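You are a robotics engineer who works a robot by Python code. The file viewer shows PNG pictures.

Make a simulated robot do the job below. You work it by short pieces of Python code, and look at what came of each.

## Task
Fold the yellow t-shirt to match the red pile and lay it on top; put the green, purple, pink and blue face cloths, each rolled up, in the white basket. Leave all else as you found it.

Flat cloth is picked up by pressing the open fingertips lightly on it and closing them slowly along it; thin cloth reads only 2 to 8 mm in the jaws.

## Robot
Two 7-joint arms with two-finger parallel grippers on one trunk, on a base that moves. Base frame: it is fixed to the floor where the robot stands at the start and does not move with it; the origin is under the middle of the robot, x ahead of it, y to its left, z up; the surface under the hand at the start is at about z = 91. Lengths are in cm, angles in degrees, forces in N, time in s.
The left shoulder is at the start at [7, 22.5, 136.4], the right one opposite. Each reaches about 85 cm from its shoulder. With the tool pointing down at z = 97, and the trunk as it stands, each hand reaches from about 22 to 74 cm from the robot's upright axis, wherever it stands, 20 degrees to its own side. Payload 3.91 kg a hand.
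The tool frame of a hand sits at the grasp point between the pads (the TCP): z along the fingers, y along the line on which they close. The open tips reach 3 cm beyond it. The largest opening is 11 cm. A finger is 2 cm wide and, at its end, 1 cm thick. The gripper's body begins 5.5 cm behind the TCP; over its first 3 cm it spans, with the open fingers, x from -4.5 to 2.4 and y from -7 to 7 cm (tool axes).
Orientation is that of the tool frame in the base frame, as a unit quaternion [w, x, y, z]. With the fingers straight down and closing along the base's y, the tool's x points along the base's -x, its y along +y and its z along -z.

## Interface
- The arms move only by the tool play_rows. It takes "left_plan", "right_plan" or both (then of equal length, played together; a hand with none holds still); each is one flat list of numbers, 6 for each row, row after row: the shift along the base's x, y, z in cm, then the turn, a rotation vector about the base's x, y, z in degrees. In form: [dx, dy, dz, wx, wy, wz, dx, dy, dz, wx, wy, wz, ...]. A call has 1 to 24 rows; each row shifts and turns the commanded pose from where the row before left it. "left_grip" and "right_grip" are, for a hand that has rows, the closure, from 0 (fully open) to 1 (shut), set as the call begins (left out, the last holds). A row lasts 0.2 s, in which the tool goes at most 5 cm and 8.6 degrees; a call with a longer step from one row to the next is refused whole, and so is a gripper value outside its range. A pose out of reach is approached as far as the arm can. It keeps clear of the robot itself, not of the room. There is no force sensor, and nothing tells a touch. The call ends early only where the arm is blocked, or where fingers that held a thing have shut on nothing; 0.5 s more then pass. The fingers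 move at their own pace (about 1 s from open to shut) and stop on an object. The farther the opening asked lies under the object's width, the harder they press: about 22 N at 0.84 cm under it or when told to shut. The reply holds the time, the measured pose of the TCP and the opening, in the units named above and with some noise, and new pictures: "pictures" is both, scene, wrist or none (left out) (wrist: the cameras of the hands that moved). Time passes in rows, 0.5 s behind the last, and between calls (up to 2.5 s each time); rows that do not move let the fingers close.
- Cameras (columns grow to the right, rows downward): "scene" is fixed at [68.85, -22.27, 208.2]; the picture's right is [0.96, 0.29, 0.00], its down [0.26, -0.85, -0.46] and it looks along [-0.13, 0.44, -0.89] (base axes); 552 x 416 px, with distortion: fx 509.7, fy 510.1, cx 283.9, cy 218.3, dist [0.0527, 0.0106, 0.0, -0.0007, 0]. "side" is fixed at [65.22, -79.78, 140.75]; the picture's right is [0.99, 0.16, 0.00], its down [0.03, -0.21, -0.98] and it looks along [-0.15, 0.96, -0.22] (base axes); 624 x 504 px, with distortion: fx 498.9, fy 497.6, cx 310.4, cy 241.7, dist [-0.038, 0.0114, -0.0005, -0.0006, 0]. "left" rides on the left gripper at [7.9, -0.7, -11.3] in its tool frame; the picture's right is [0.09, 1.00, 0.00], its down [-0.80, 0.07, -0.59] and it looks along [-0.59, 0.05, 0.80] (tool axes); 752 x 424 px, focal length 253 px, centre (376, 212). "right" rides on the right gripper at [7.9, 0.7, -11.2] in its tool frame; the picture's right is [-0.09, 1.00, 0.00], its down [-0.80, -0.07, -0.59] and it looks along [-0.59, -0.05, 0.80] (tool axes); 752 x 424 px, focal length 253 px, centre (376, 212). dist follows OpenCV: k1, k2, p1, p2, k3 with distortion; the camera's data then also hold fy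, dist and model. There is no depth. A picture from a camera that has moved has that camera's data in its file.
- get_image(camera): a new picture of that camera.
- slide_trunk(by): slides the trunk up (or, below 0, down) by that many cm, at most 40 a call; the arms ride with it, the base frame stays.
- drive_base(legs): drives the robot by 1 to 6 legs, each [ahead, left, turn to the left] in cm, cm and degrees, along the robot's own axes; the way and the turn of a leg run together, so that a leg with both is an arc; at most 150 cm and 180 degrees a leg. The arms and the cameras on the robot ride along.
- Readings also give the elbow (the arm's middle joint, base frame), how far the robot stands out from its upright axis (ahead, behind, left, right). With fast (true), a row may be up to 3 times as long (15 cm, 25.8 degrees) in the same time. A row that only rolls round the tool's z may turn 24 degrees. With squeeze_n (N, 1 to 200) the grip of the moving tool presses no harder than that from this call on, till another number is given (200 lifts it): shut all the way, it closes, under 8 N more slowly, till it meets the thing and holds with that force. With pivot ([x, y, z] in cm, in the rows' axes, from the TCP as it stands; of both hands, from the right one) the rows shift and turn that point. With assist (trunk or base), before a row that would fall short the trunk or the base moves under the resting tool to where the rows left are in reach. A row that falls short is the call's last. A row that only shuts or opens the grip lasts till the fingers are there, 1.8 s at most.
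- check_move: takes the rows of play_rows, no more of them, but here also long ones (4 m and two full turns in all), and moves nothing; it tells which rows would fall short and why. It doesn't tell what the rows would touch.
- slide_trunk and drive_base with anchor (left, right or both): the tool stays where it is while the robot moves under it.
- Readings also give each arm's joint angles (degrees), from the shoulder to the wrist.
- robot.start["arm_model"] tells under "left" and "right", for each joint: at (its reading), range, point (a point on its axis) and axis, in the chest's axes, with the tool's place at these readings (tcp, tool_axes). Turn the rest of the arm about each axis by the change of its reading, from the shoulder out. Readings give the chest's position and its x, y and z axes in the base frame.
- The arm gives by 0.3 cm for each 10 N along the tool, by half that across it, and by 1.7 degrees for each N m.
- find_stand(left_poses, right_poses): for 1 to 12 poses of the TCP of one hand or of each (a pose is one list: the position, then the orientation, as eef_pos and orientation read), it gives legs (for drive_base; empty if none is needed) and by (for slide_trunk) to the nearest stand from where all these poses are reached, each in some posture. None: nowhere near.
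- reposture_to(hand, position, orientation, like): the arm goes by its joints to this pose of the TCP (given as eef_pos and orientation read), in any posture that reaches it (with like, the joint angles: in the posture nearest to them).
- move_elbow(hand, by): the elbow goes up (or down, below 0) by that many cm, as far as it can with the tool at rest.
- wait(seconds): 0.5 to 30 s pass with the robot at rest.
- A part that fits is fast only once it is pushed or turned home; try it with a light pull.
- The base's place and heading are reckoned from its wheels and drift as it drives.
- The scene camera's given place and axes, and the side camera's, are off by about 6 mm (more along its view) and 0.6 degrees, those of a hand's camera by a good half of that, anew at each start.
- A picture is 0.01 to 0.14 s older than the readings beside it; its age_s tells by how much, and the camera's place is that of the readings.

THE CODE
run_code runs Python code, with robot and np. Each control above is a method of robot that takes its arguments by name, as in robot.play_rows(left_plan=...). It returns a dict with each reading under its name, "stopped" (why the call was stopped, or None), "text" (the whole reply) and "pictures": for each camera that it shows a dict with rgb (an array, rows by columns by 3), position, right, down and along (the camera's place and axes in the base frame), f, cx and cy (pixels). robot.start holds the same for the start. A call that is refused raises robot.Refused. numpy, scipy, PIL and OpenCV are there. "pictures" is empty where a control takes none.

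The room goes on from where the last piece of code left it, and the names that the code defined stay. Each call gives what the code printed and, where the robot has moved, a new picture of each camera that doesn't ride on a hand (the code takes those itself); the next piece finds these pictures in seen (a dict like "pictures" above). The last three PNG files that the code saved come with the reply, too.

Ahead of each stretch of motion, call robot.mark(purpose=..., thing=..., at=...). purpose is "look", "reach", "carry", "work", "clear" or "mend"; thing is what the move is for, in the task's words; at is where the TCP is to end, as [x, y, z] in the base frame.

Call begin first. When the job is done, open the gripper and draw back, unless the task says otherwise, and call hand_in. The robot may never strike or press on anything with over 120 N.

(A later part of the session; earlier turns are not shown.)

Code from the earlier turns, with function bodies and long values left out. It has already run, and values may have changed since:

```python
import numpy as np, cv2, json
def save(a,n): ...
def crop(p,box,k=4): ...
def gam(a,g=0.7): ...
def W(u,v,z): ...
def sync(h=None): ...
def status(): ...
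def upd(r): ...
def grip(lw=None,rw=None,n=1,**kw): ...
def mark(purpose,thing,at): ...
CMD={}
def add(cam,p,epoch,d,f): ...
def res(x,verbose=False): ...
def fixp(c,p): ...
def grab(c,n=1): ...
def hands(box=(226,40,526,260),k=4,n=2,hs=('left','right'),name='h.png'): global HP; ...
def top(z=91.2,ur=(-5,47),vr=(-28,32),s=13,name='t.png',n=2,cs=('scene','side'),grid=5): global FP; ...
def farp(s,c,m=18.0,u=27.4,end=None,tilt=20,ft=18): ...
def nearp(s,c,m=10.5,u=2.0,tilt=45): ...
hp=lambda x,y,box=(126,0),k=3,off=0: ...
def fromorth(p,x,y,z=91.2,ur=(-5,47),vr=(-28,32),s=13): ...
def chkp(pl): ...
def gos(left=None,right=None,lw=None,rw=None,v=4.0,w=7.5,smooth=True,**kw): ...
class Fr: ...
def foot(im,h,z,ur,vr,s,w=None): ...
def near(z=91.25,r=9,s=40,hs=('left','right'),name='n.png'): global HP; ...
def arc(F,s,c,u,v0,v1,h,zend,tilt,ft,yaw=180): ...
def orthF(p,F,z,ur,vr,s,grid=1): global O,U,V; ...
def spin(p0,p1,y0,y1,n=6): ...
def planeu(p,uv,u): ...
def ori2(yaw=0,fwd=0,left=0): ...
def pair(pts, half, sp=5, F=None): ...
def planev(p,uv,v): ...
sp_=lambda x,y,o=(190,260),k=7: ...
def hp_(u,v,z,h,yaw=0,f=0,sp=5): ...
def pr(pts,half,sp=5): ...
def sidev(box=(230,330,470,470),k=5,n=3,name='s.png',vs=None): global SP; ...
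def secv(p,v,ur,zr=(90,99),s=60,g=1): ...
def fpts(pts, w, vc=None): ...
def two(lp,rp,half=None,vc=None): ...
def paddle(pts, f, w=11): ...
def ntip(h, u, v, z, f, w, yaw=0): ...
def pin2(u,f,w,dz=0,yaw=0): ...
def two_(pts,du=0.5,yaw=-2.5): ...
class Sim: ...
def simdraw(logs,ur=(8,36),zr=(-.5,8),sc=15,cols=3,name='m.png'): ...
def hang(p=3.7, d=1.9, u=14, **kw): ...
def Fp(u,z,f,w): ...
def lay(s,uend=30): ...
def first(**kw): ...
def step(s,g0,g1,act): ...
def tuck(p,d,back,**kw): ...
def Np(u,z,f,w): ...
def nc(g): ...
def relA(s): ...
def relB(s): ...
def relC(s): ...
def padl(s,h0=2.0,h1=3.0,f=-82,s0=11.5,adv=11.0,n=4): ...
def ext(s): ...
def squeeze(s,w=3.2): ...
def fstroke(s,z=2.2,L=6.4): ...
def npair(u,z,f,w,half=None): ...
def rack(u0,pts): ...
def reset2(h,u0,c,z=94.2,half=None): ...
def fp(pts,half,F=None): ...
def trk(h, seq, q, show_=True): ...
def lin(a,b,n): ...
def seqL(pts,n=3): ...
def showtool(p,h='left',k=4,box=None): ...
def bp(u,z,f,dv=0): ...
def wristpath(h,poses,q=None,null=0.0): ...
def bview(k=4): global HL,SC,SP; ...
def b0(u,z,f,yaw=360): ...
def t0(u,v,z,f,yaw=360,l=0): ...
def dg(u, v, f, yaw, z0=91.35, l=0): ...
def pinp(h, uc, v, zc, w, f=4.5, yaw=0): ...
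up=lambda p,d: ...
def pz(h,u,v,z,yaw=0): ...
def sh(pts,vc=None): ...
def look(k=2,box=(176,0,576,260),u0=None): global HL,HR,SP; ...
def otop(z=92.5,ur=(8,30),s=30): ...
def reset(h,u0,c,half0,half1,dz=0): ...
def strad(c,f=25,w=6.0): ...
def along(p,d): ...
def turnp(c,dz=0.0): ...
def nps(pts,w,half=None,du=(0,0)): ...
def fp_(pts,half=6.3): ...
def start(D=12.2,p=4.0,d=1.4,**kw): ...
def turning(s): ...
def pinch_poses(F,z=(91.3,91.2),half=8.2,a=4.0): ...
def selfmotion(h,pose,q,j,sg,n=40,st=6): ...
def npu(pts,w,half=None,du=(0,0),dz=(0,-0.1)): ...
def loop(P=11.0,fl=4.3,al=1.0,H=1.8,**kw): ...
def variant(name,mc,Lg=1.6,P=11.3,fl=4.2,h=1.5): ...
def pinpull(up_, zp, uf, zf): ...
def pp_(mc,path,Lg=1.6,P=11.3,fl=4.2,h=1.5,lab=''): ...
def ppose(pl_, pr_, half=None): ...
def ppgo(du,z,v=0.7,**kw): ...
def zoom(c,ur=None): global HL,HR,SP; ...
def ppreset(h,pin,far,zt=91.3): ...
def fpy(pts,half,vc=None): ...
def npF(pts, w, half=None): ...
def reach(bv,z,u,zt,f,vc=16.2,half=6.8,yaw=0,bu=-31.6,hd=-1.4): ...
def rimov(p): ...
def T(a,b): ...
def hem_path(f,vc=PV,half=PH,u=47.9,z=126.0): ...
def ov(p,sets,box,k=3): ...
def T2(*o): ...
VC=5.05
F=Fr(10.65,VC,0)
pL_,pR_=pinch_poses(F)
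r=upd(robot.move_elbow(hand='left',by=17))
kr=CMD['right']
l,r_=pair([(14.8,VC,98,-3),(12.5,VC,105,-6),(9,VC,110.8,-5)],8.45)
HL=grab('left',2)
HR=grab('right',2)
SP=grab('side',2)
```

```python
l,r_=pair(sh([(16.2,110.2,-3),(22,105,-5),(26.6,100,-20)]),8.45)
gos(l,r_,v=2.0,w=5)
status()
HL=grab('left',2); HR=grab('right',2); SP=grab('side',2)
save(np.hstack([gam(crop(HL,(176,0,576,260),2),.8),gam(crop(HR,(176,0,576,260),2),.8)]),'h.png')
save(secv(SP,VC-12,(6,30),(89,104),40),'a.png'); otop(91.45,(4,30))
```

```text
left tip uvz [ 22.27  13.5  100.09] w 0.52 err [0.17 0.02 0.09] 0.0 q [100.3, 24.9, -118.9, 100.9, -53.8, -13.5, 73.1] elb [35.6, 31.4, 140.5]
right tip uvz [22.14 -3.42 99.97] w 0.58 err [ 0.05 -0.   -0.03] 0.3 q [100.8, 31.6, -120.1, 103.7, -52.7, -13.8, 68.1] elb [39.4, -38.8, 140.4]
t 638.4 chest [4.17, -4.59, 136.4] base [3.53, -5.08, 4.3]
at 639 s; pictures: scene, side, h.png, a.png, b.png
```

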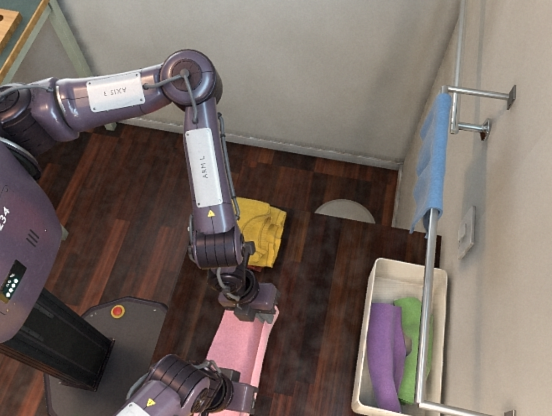

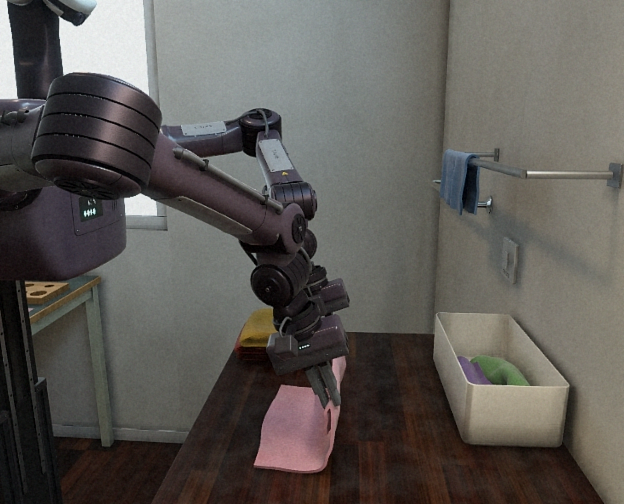

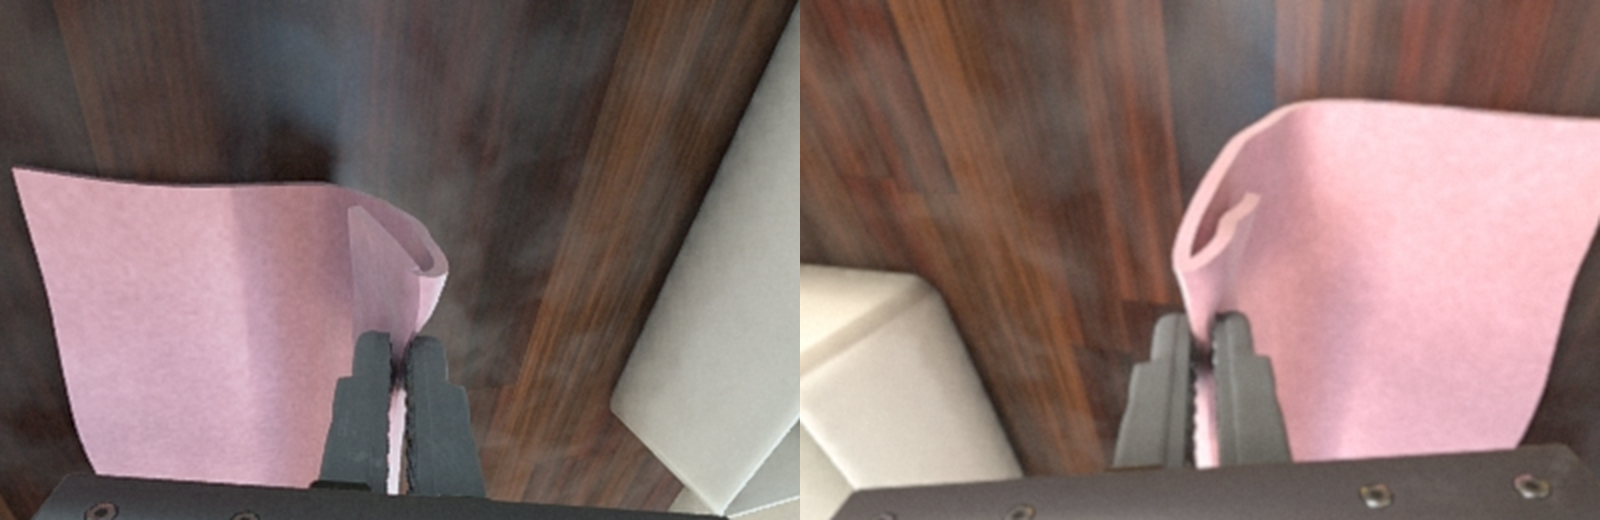

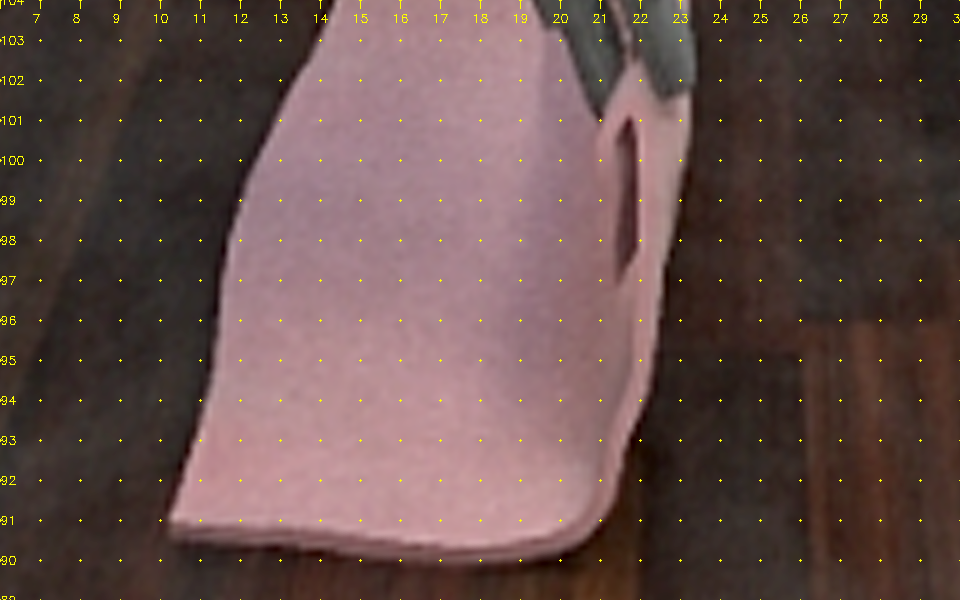

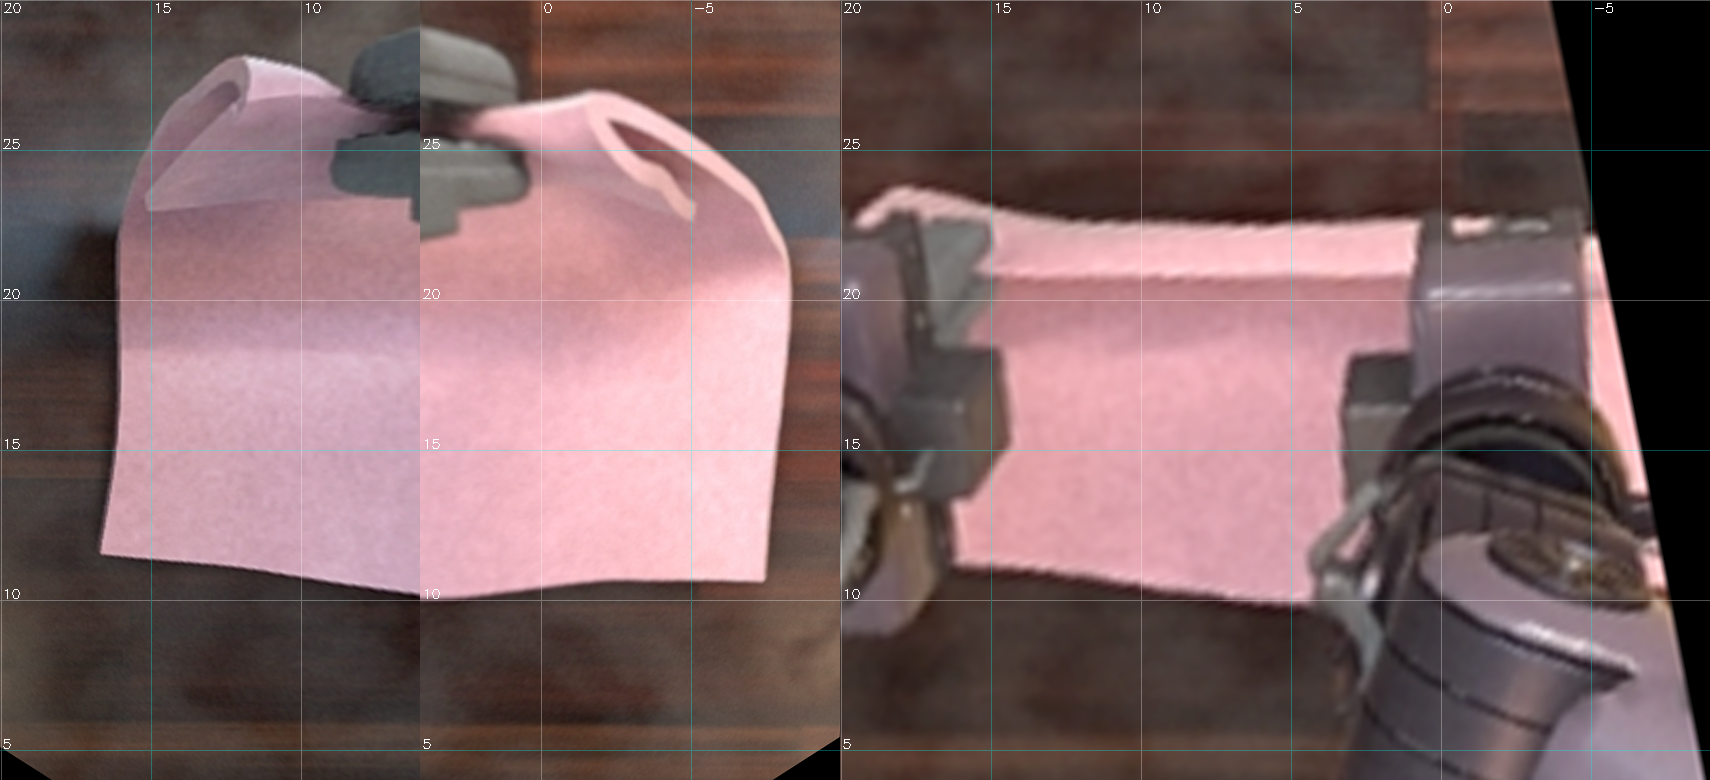

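```python
TP=22.8
l,r_=pair([(TP+1.3,VC,96.6,-46),(TP+1.7,VC,95.3,-62)],8.45)
gos(l,r_,v=1.4,w=7)
status(); zoom(25); look(u0=(10,32))
```

```text
left tip uvz [24.66 13.47 95.4 ] w 0.5 err [ 0.17 -0.    0.11] 0.3 q [91.2, 14.8, -145.4, 103.2, -3.7, -68.0, 56.6] elb [37.5, 27.1, 135.5]
right tip uvz [24.5  -3.41 95.23] w 0.56 err [-0.    0.   -0.07] 0.4 q [87.0, 25.5, -147.5, 104.7, 24.2, -65.2, 27.0] elb [40.5, -36.4, 133.4]
t 640.6 chest [4.13, -4.59, 136.45] base [3.53, -5.08, 4.3]
at 641 s; pictures: scene, side, h.png, a.png
```

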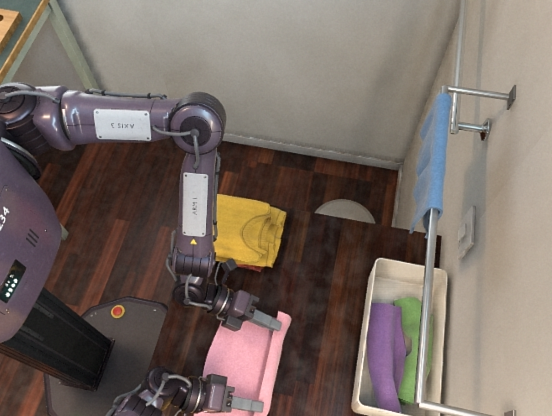

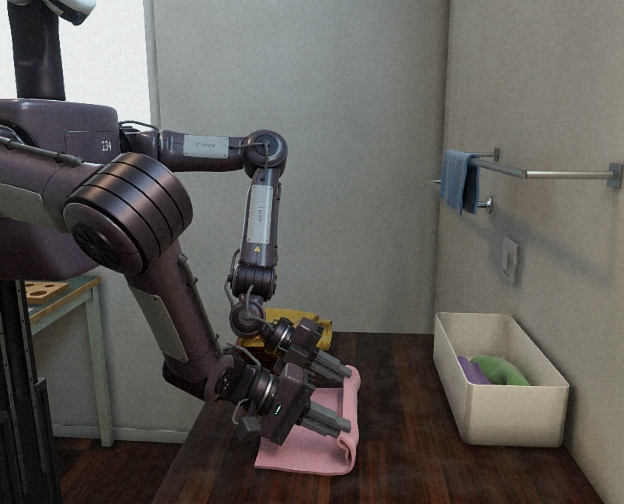

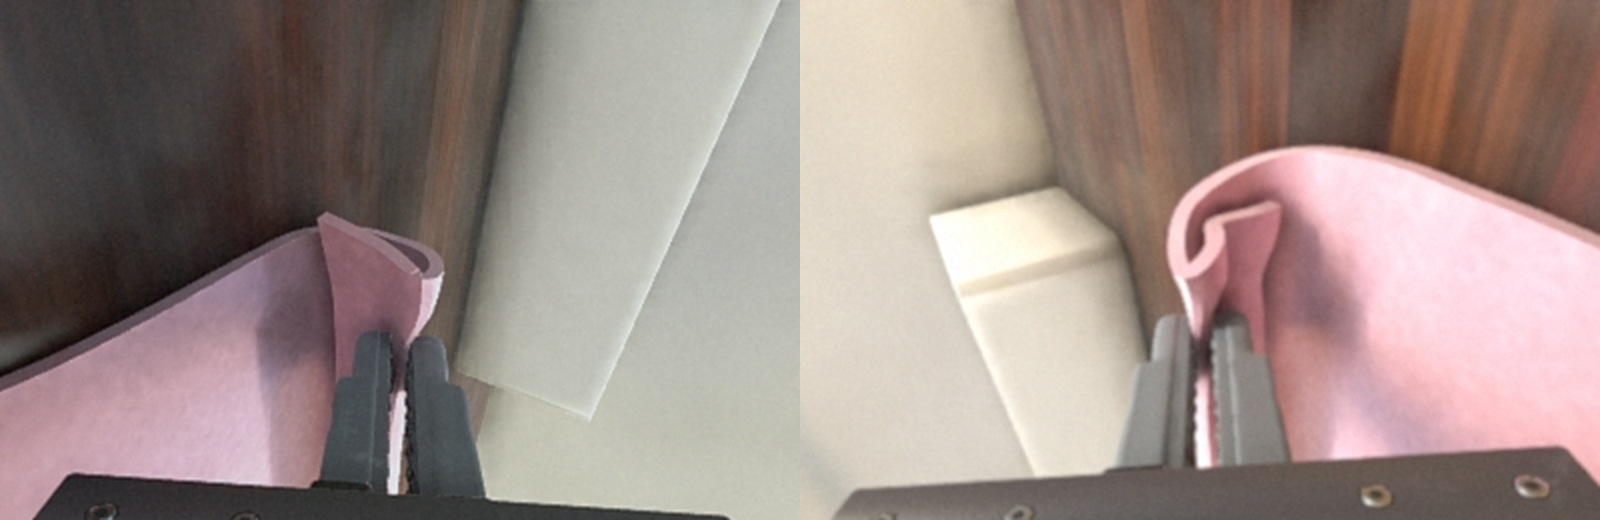

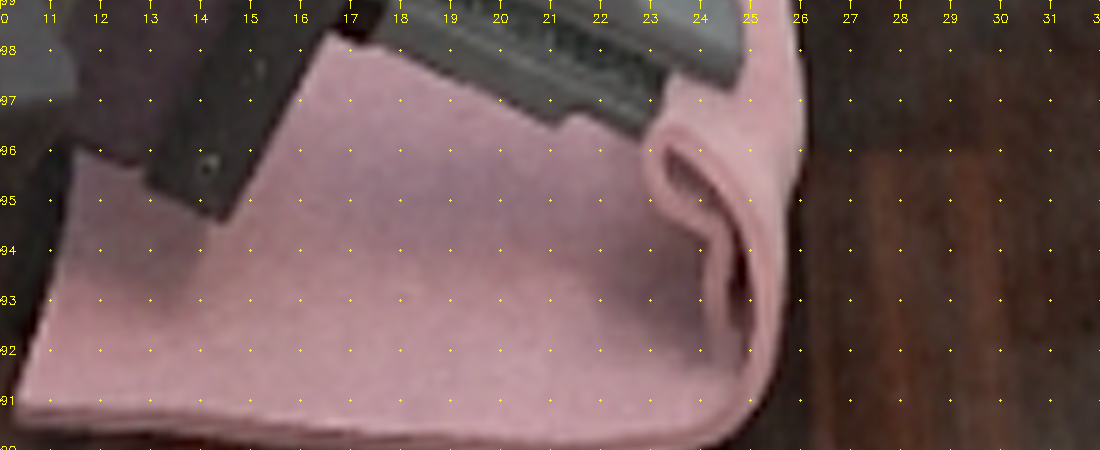

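```python
l,r_=pair([(23.5,VC,95.1,-65),(22.9,VC,94.3,-63)],8.45)
gos(l,r_,v=0.6,w=4)
status(); zoom(24.5); look(u0=(10,32))
```

```text
left tip uvz [22.99 13.46 94.37] w 0.5 err [ 0.09 -0.03  0.08] 0.2 q [84.7, 18.5, -145.6, 103.0, 18.0, -70.9, 34.3] elb [36.6, 28.9, 132.3]
right tip uvz [22.97 -3.46 94.22] w 0.56 err [ 0.07 -0.05 -0.09] 0.2 q [77.7, 29.2, -143.7, 103.2, 42.2, -63.7, 6.3] elb [39.0, -38.2, 129.3]
t 642.2 chest [4.09, -4.6, 136.54] base [3.53, -5.08, 4.3]
at 642 s; pictures: scene, side, h.png, a.png
```

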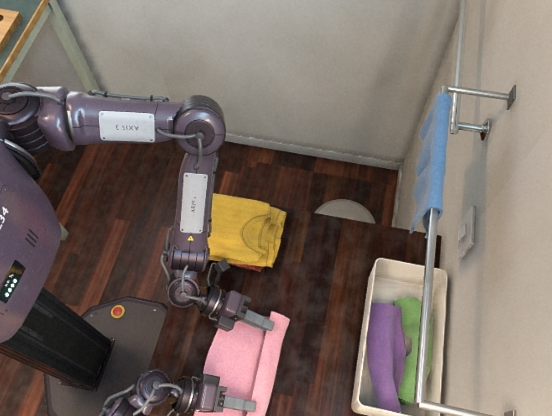

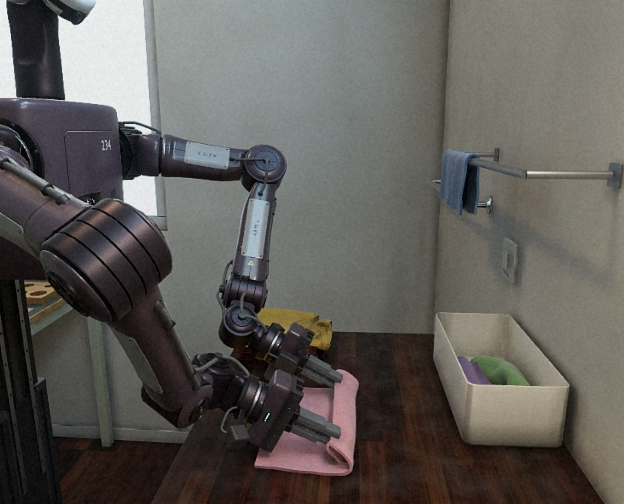

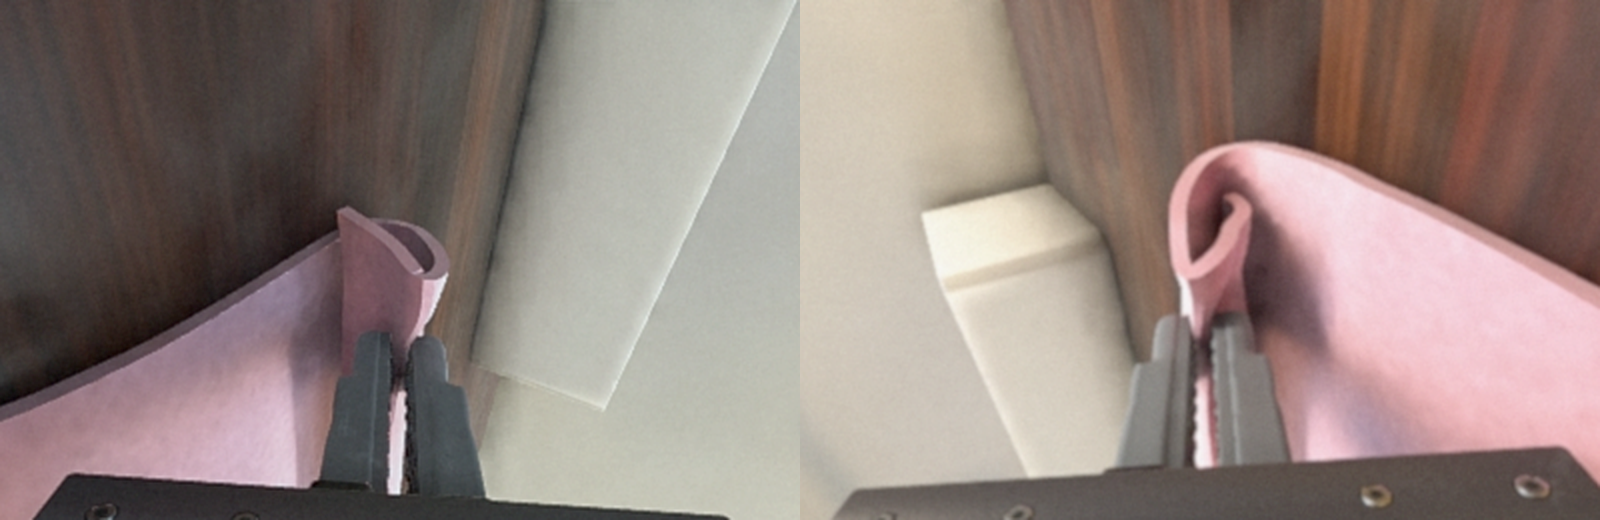

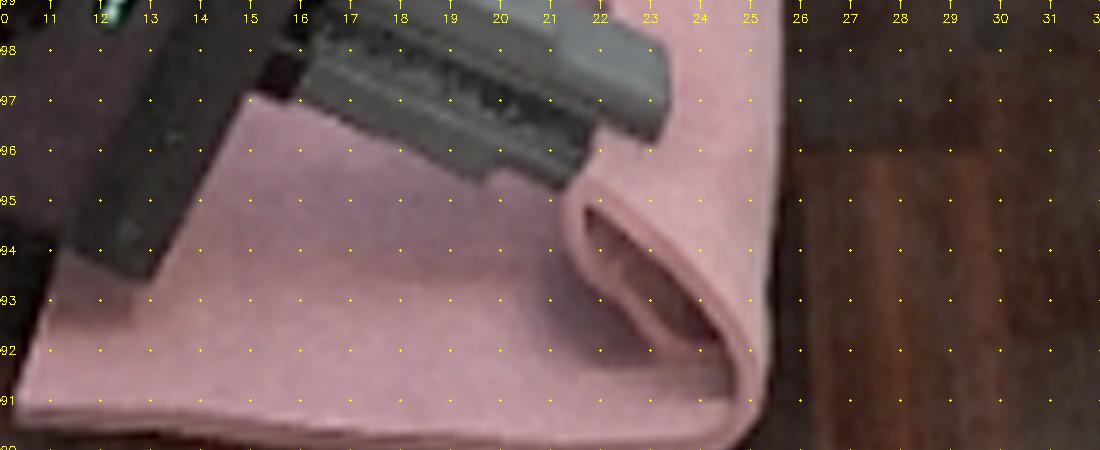

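```python
TP=22.4
l,r_=pair([(TP+.2,VC,93.6,-59),(TP,VC,93.05,-54)],8.45)
gos(l,r_,v=0.5,w=4)
status(); zoom(24); look(u0=(10,32)); otop(92.5,(8,32))
```

```text
left tip uvz [22.43 13.48 93.11] w 0.5 err [ 0.04 -0.01  0.07] 0.2 q [78.6, 28.6, -130.5, 104.5, 2.1, -63.4, 33.1] elb [34.0, 33.3, 129.9]
right tip uvz [22.44 -3.46 92.96] w 0.56 err [ 0.04 -0.05 -0.09] 0.1 q [71.4, 39.3, -126.0, 106.3, 17.6, -58.7, 11.3] elb [36.1, -42.5, 127.6]
t 643.4 chest [4.06, -4.62, 136.45] base [3.53, -5.08, 4.3]
at 643 s; pictures: scene, side, h.png, a.png, b.png
```

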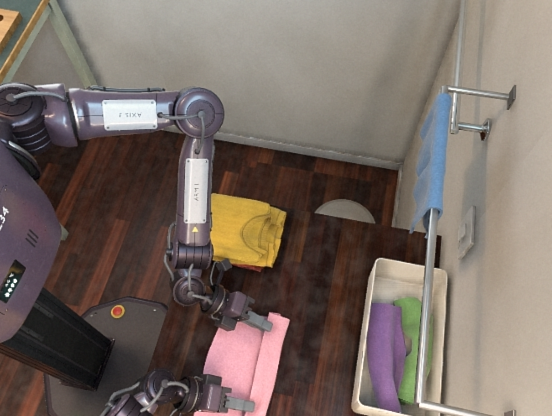

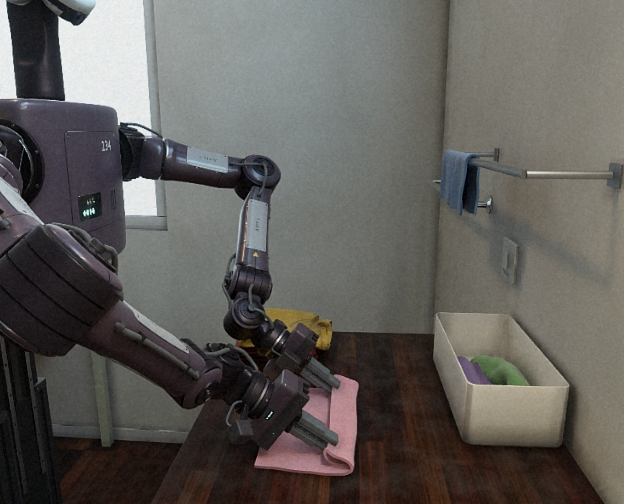

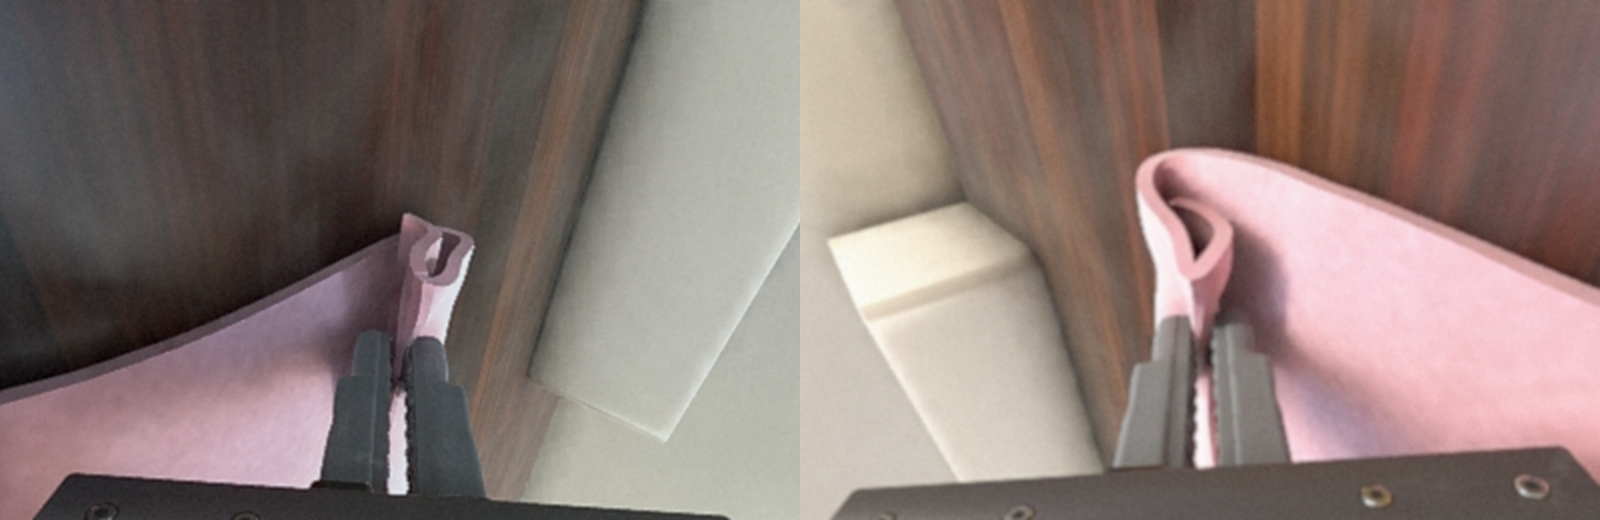

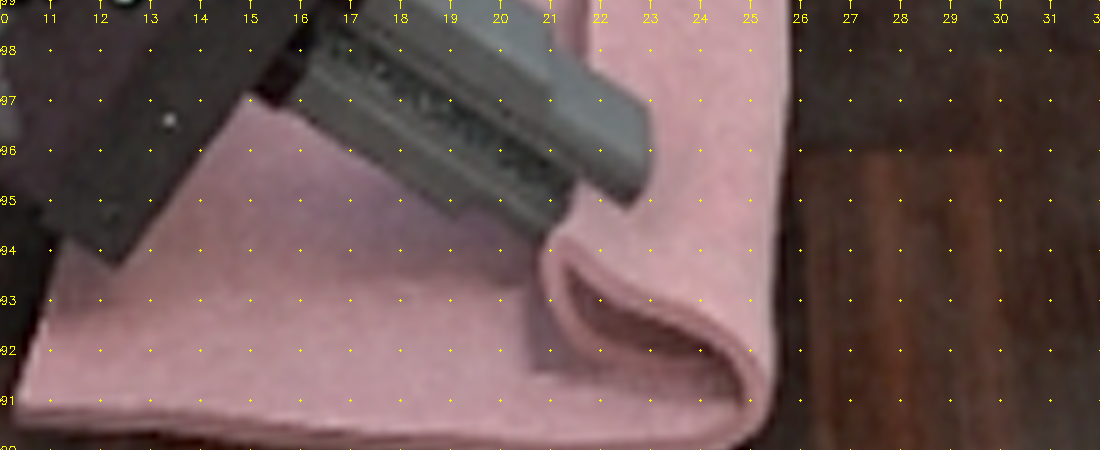

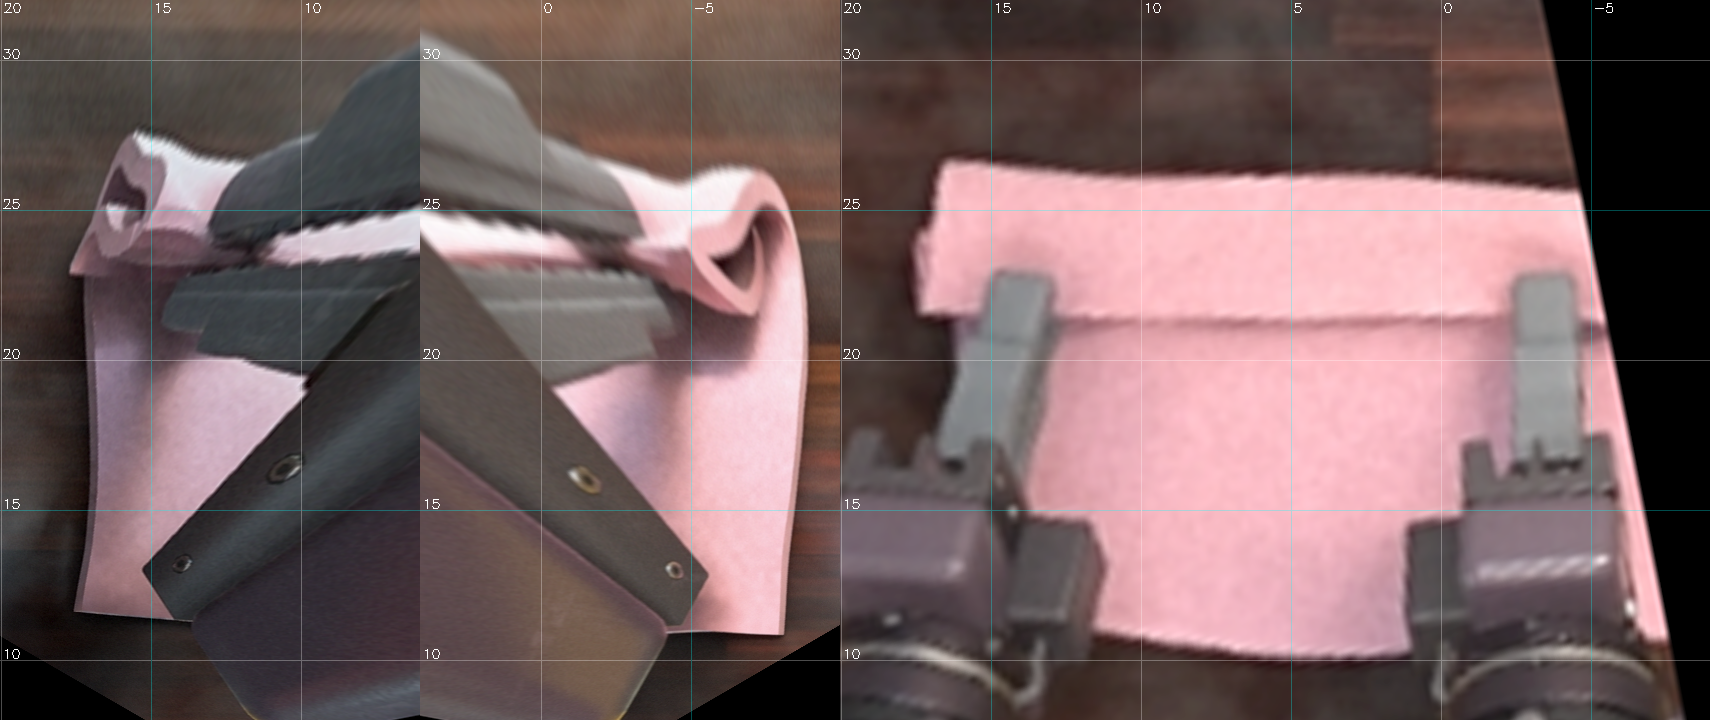

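```python
HL=grab('left',4)
save(gam(crop(HL,(340,90,440,200),9),.8),'h.png')
```

```text
at 643 s; pictures: h.png
```

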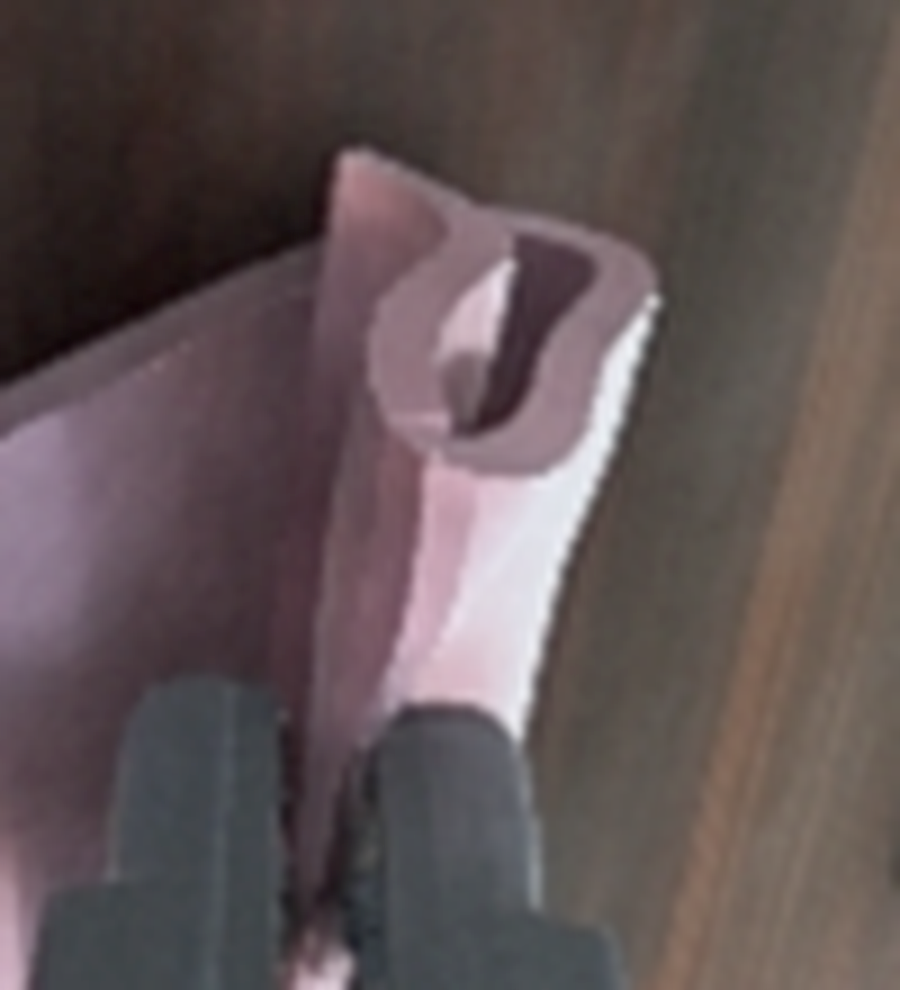

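```python
l,_=pair([(21.9,VC,94.0,-63),(21.1,VC,93.7,-62),(20.7,VC,93.05,-56)],8.45)
_,r_=pair([(22.3,VC,93.2,-57),(22.1,VC,93.15,-57),(21.9,VC,93.05,-55)],8.45)
gos(l,r_,v=0.7,w=4)
status(); look(u0=(10,32)); otop(92.5,(8,32)); save(np.hstack([gam(crop(HL,(340,80,460,200),7),.8),gam(crop(HR,(320,50,440,170),7),.8)]),'h.png')
```

```text
left tip uvz [20.85 13.44 93.1 ] w 0.5 err [ 0.15 -0.06  0.05] 0.2 q [79.9, 26.1, -136.1, 106.2, 9.7, -67.6, 31.3] elb [34.7, 32.3, 130.2]
right tip uvz [21.97 -3.45 92.95] w 0.56 err [ 0.07 -0.04 -0.1 ] 0.3 q [69.2, 39.7, -125.9, 106.5, 23.8, -59.1, 5.4] elb [35.6, -42.7, 126.8]
t 645.0 chest [4.08, -4.62, 136.42] base [3.53, -5.08, 4.3]
at 645 s; pictures: scene, side, a.png, b.png, h.png
```

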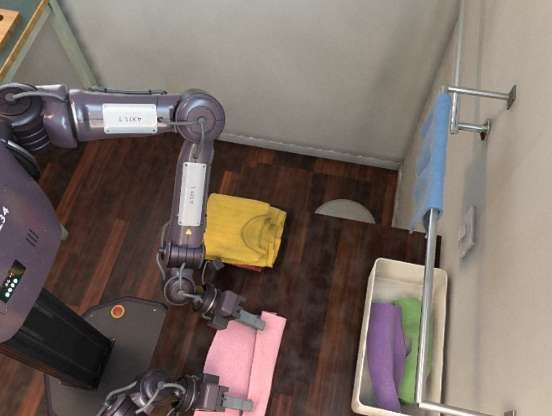

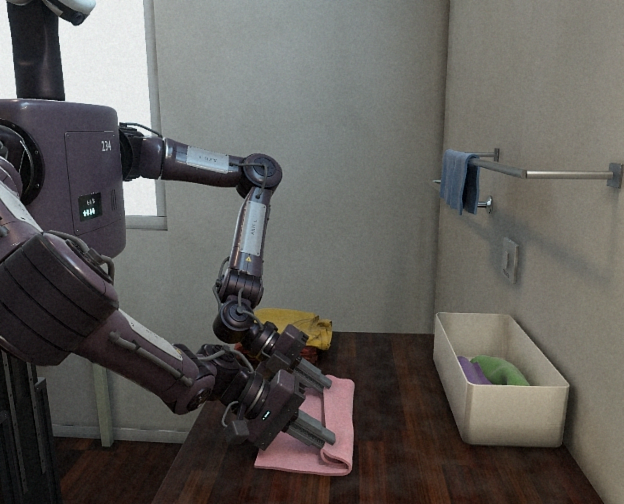

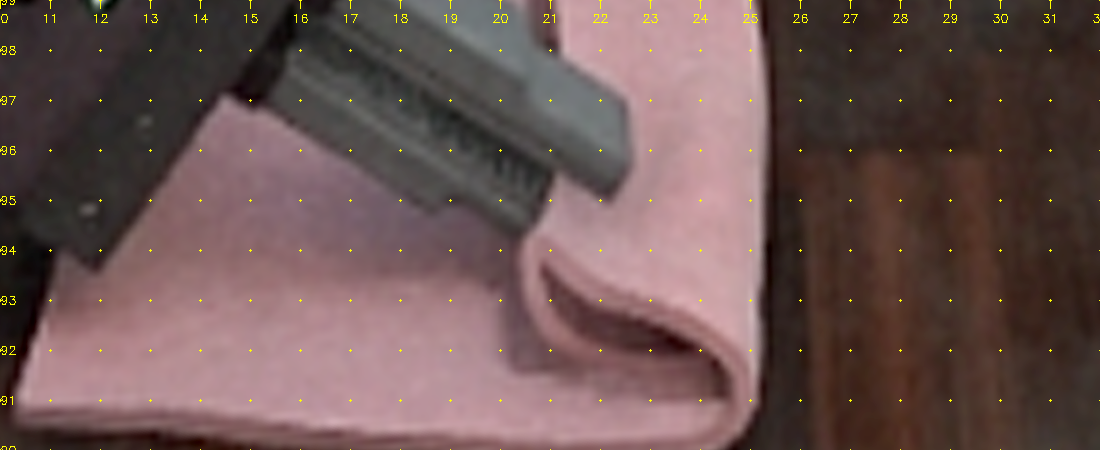

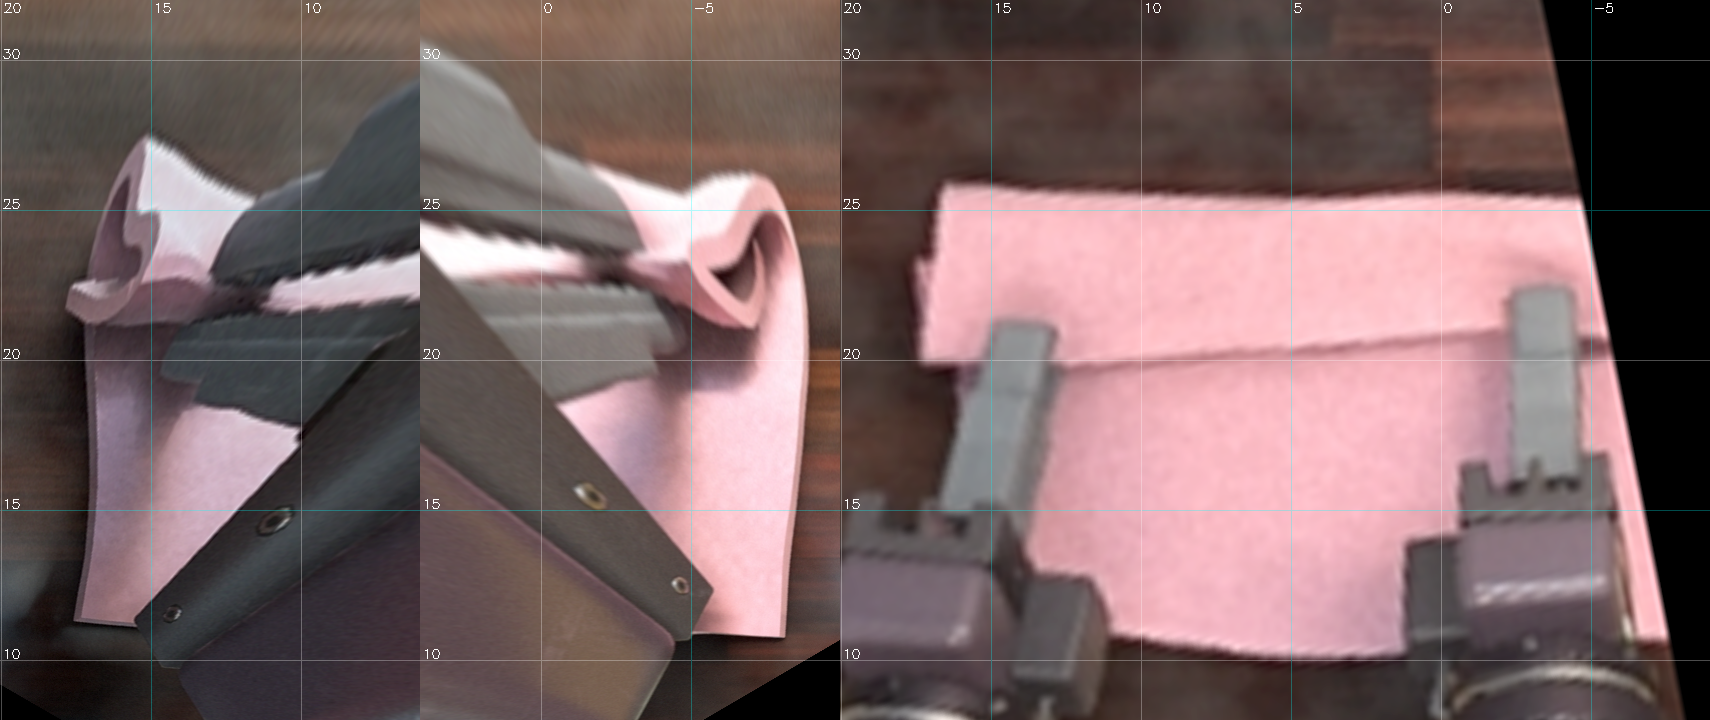

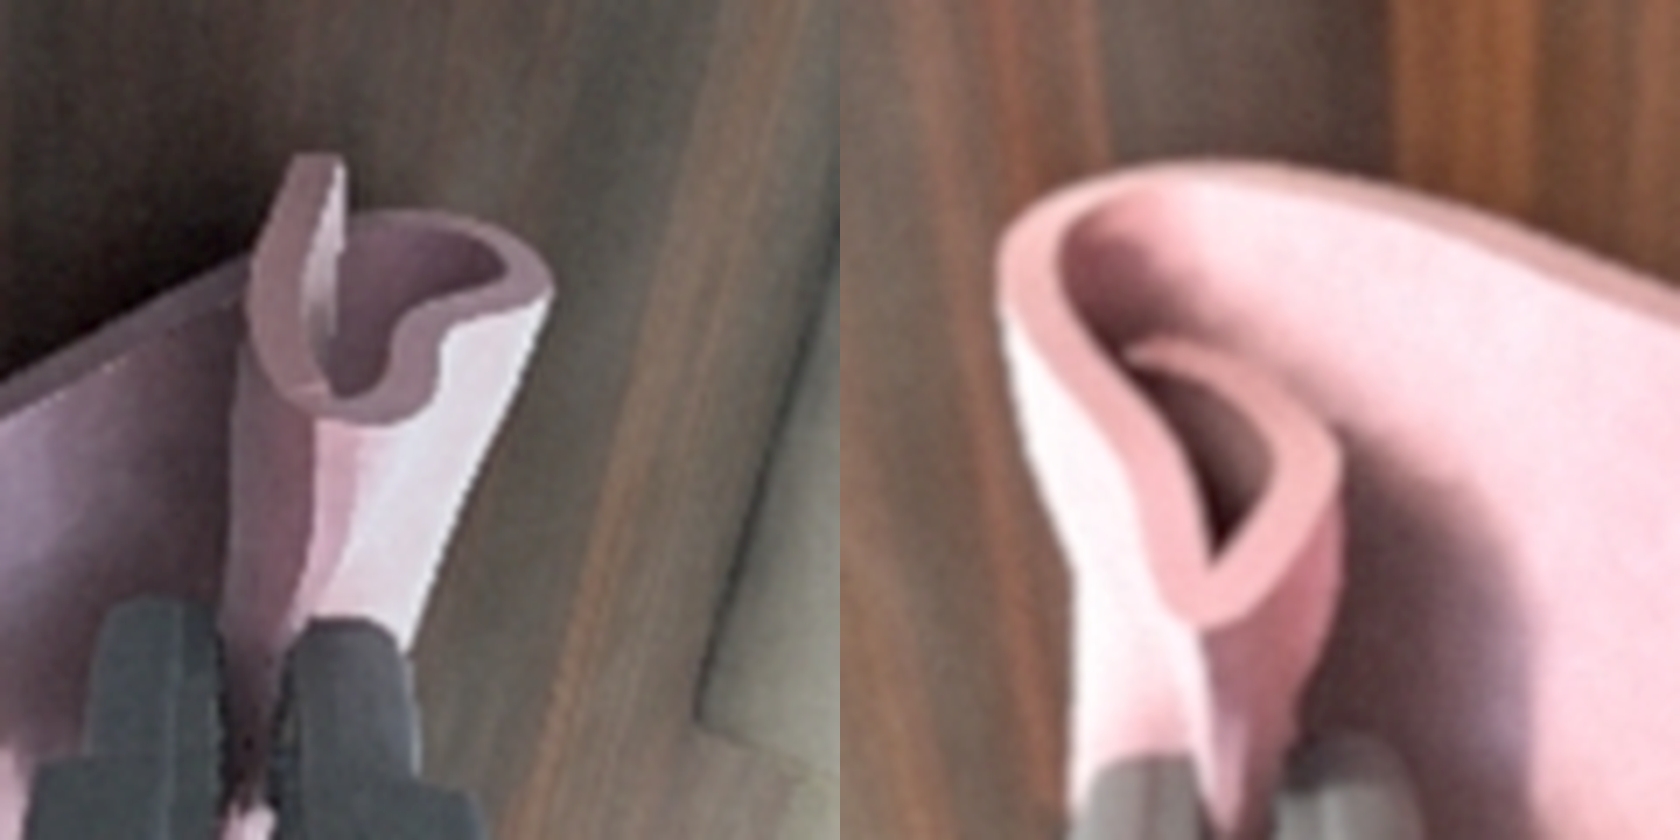

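```python
HALF=8.3
def npp(ul,ur,z,f,w,half):
    return ntip('left',ul,VC+half,z,f,w),ntip('right',ur,VC-half,z,f,w)
a=npp(20.75-1.3,21.9-1.3,92.2,-46,2.0,8.35); b=npp(20.75-3.0,21.9-3.0,92.7,-32,2.0,8.1); c_=npp(15.6,17.0,92.6,-12,2.0,7.6)
gos([a[0],b[0],c_[0]],[a[1],b[1],c_[1]],lw=2.0,rw=2.0,v=1.0,w=6,squeeze_n=200)
status(); look(u0=(10,32)); otop(92.5,(8,32)); zoom(23)
```

```text
left tip uvz [17.67 12.62 93.09] w 2.02 err [ 0.12 -0.03  0.07] 0.2 q [63.4, 28.2, -82.9, 93.0, -73.3, -31.6, 56.5] elb [32.4, 32.59, 124.5]
right tip uvz [18.93 -2.57 92.96] w 2.05 err [-0.03 -0.01 -0.06] 0.4 q [60.2, 33.6, -77.9, 93.1, -73.1, -31.7, 49.2] elb [36.1, -39.7, 123.9]
t 647.2 chest [4.16, -4.61, 136.51] base [3.53, -5.08, 4.3]
at 647 s; pictures: scene, side, a.png, b.png, h.png
```

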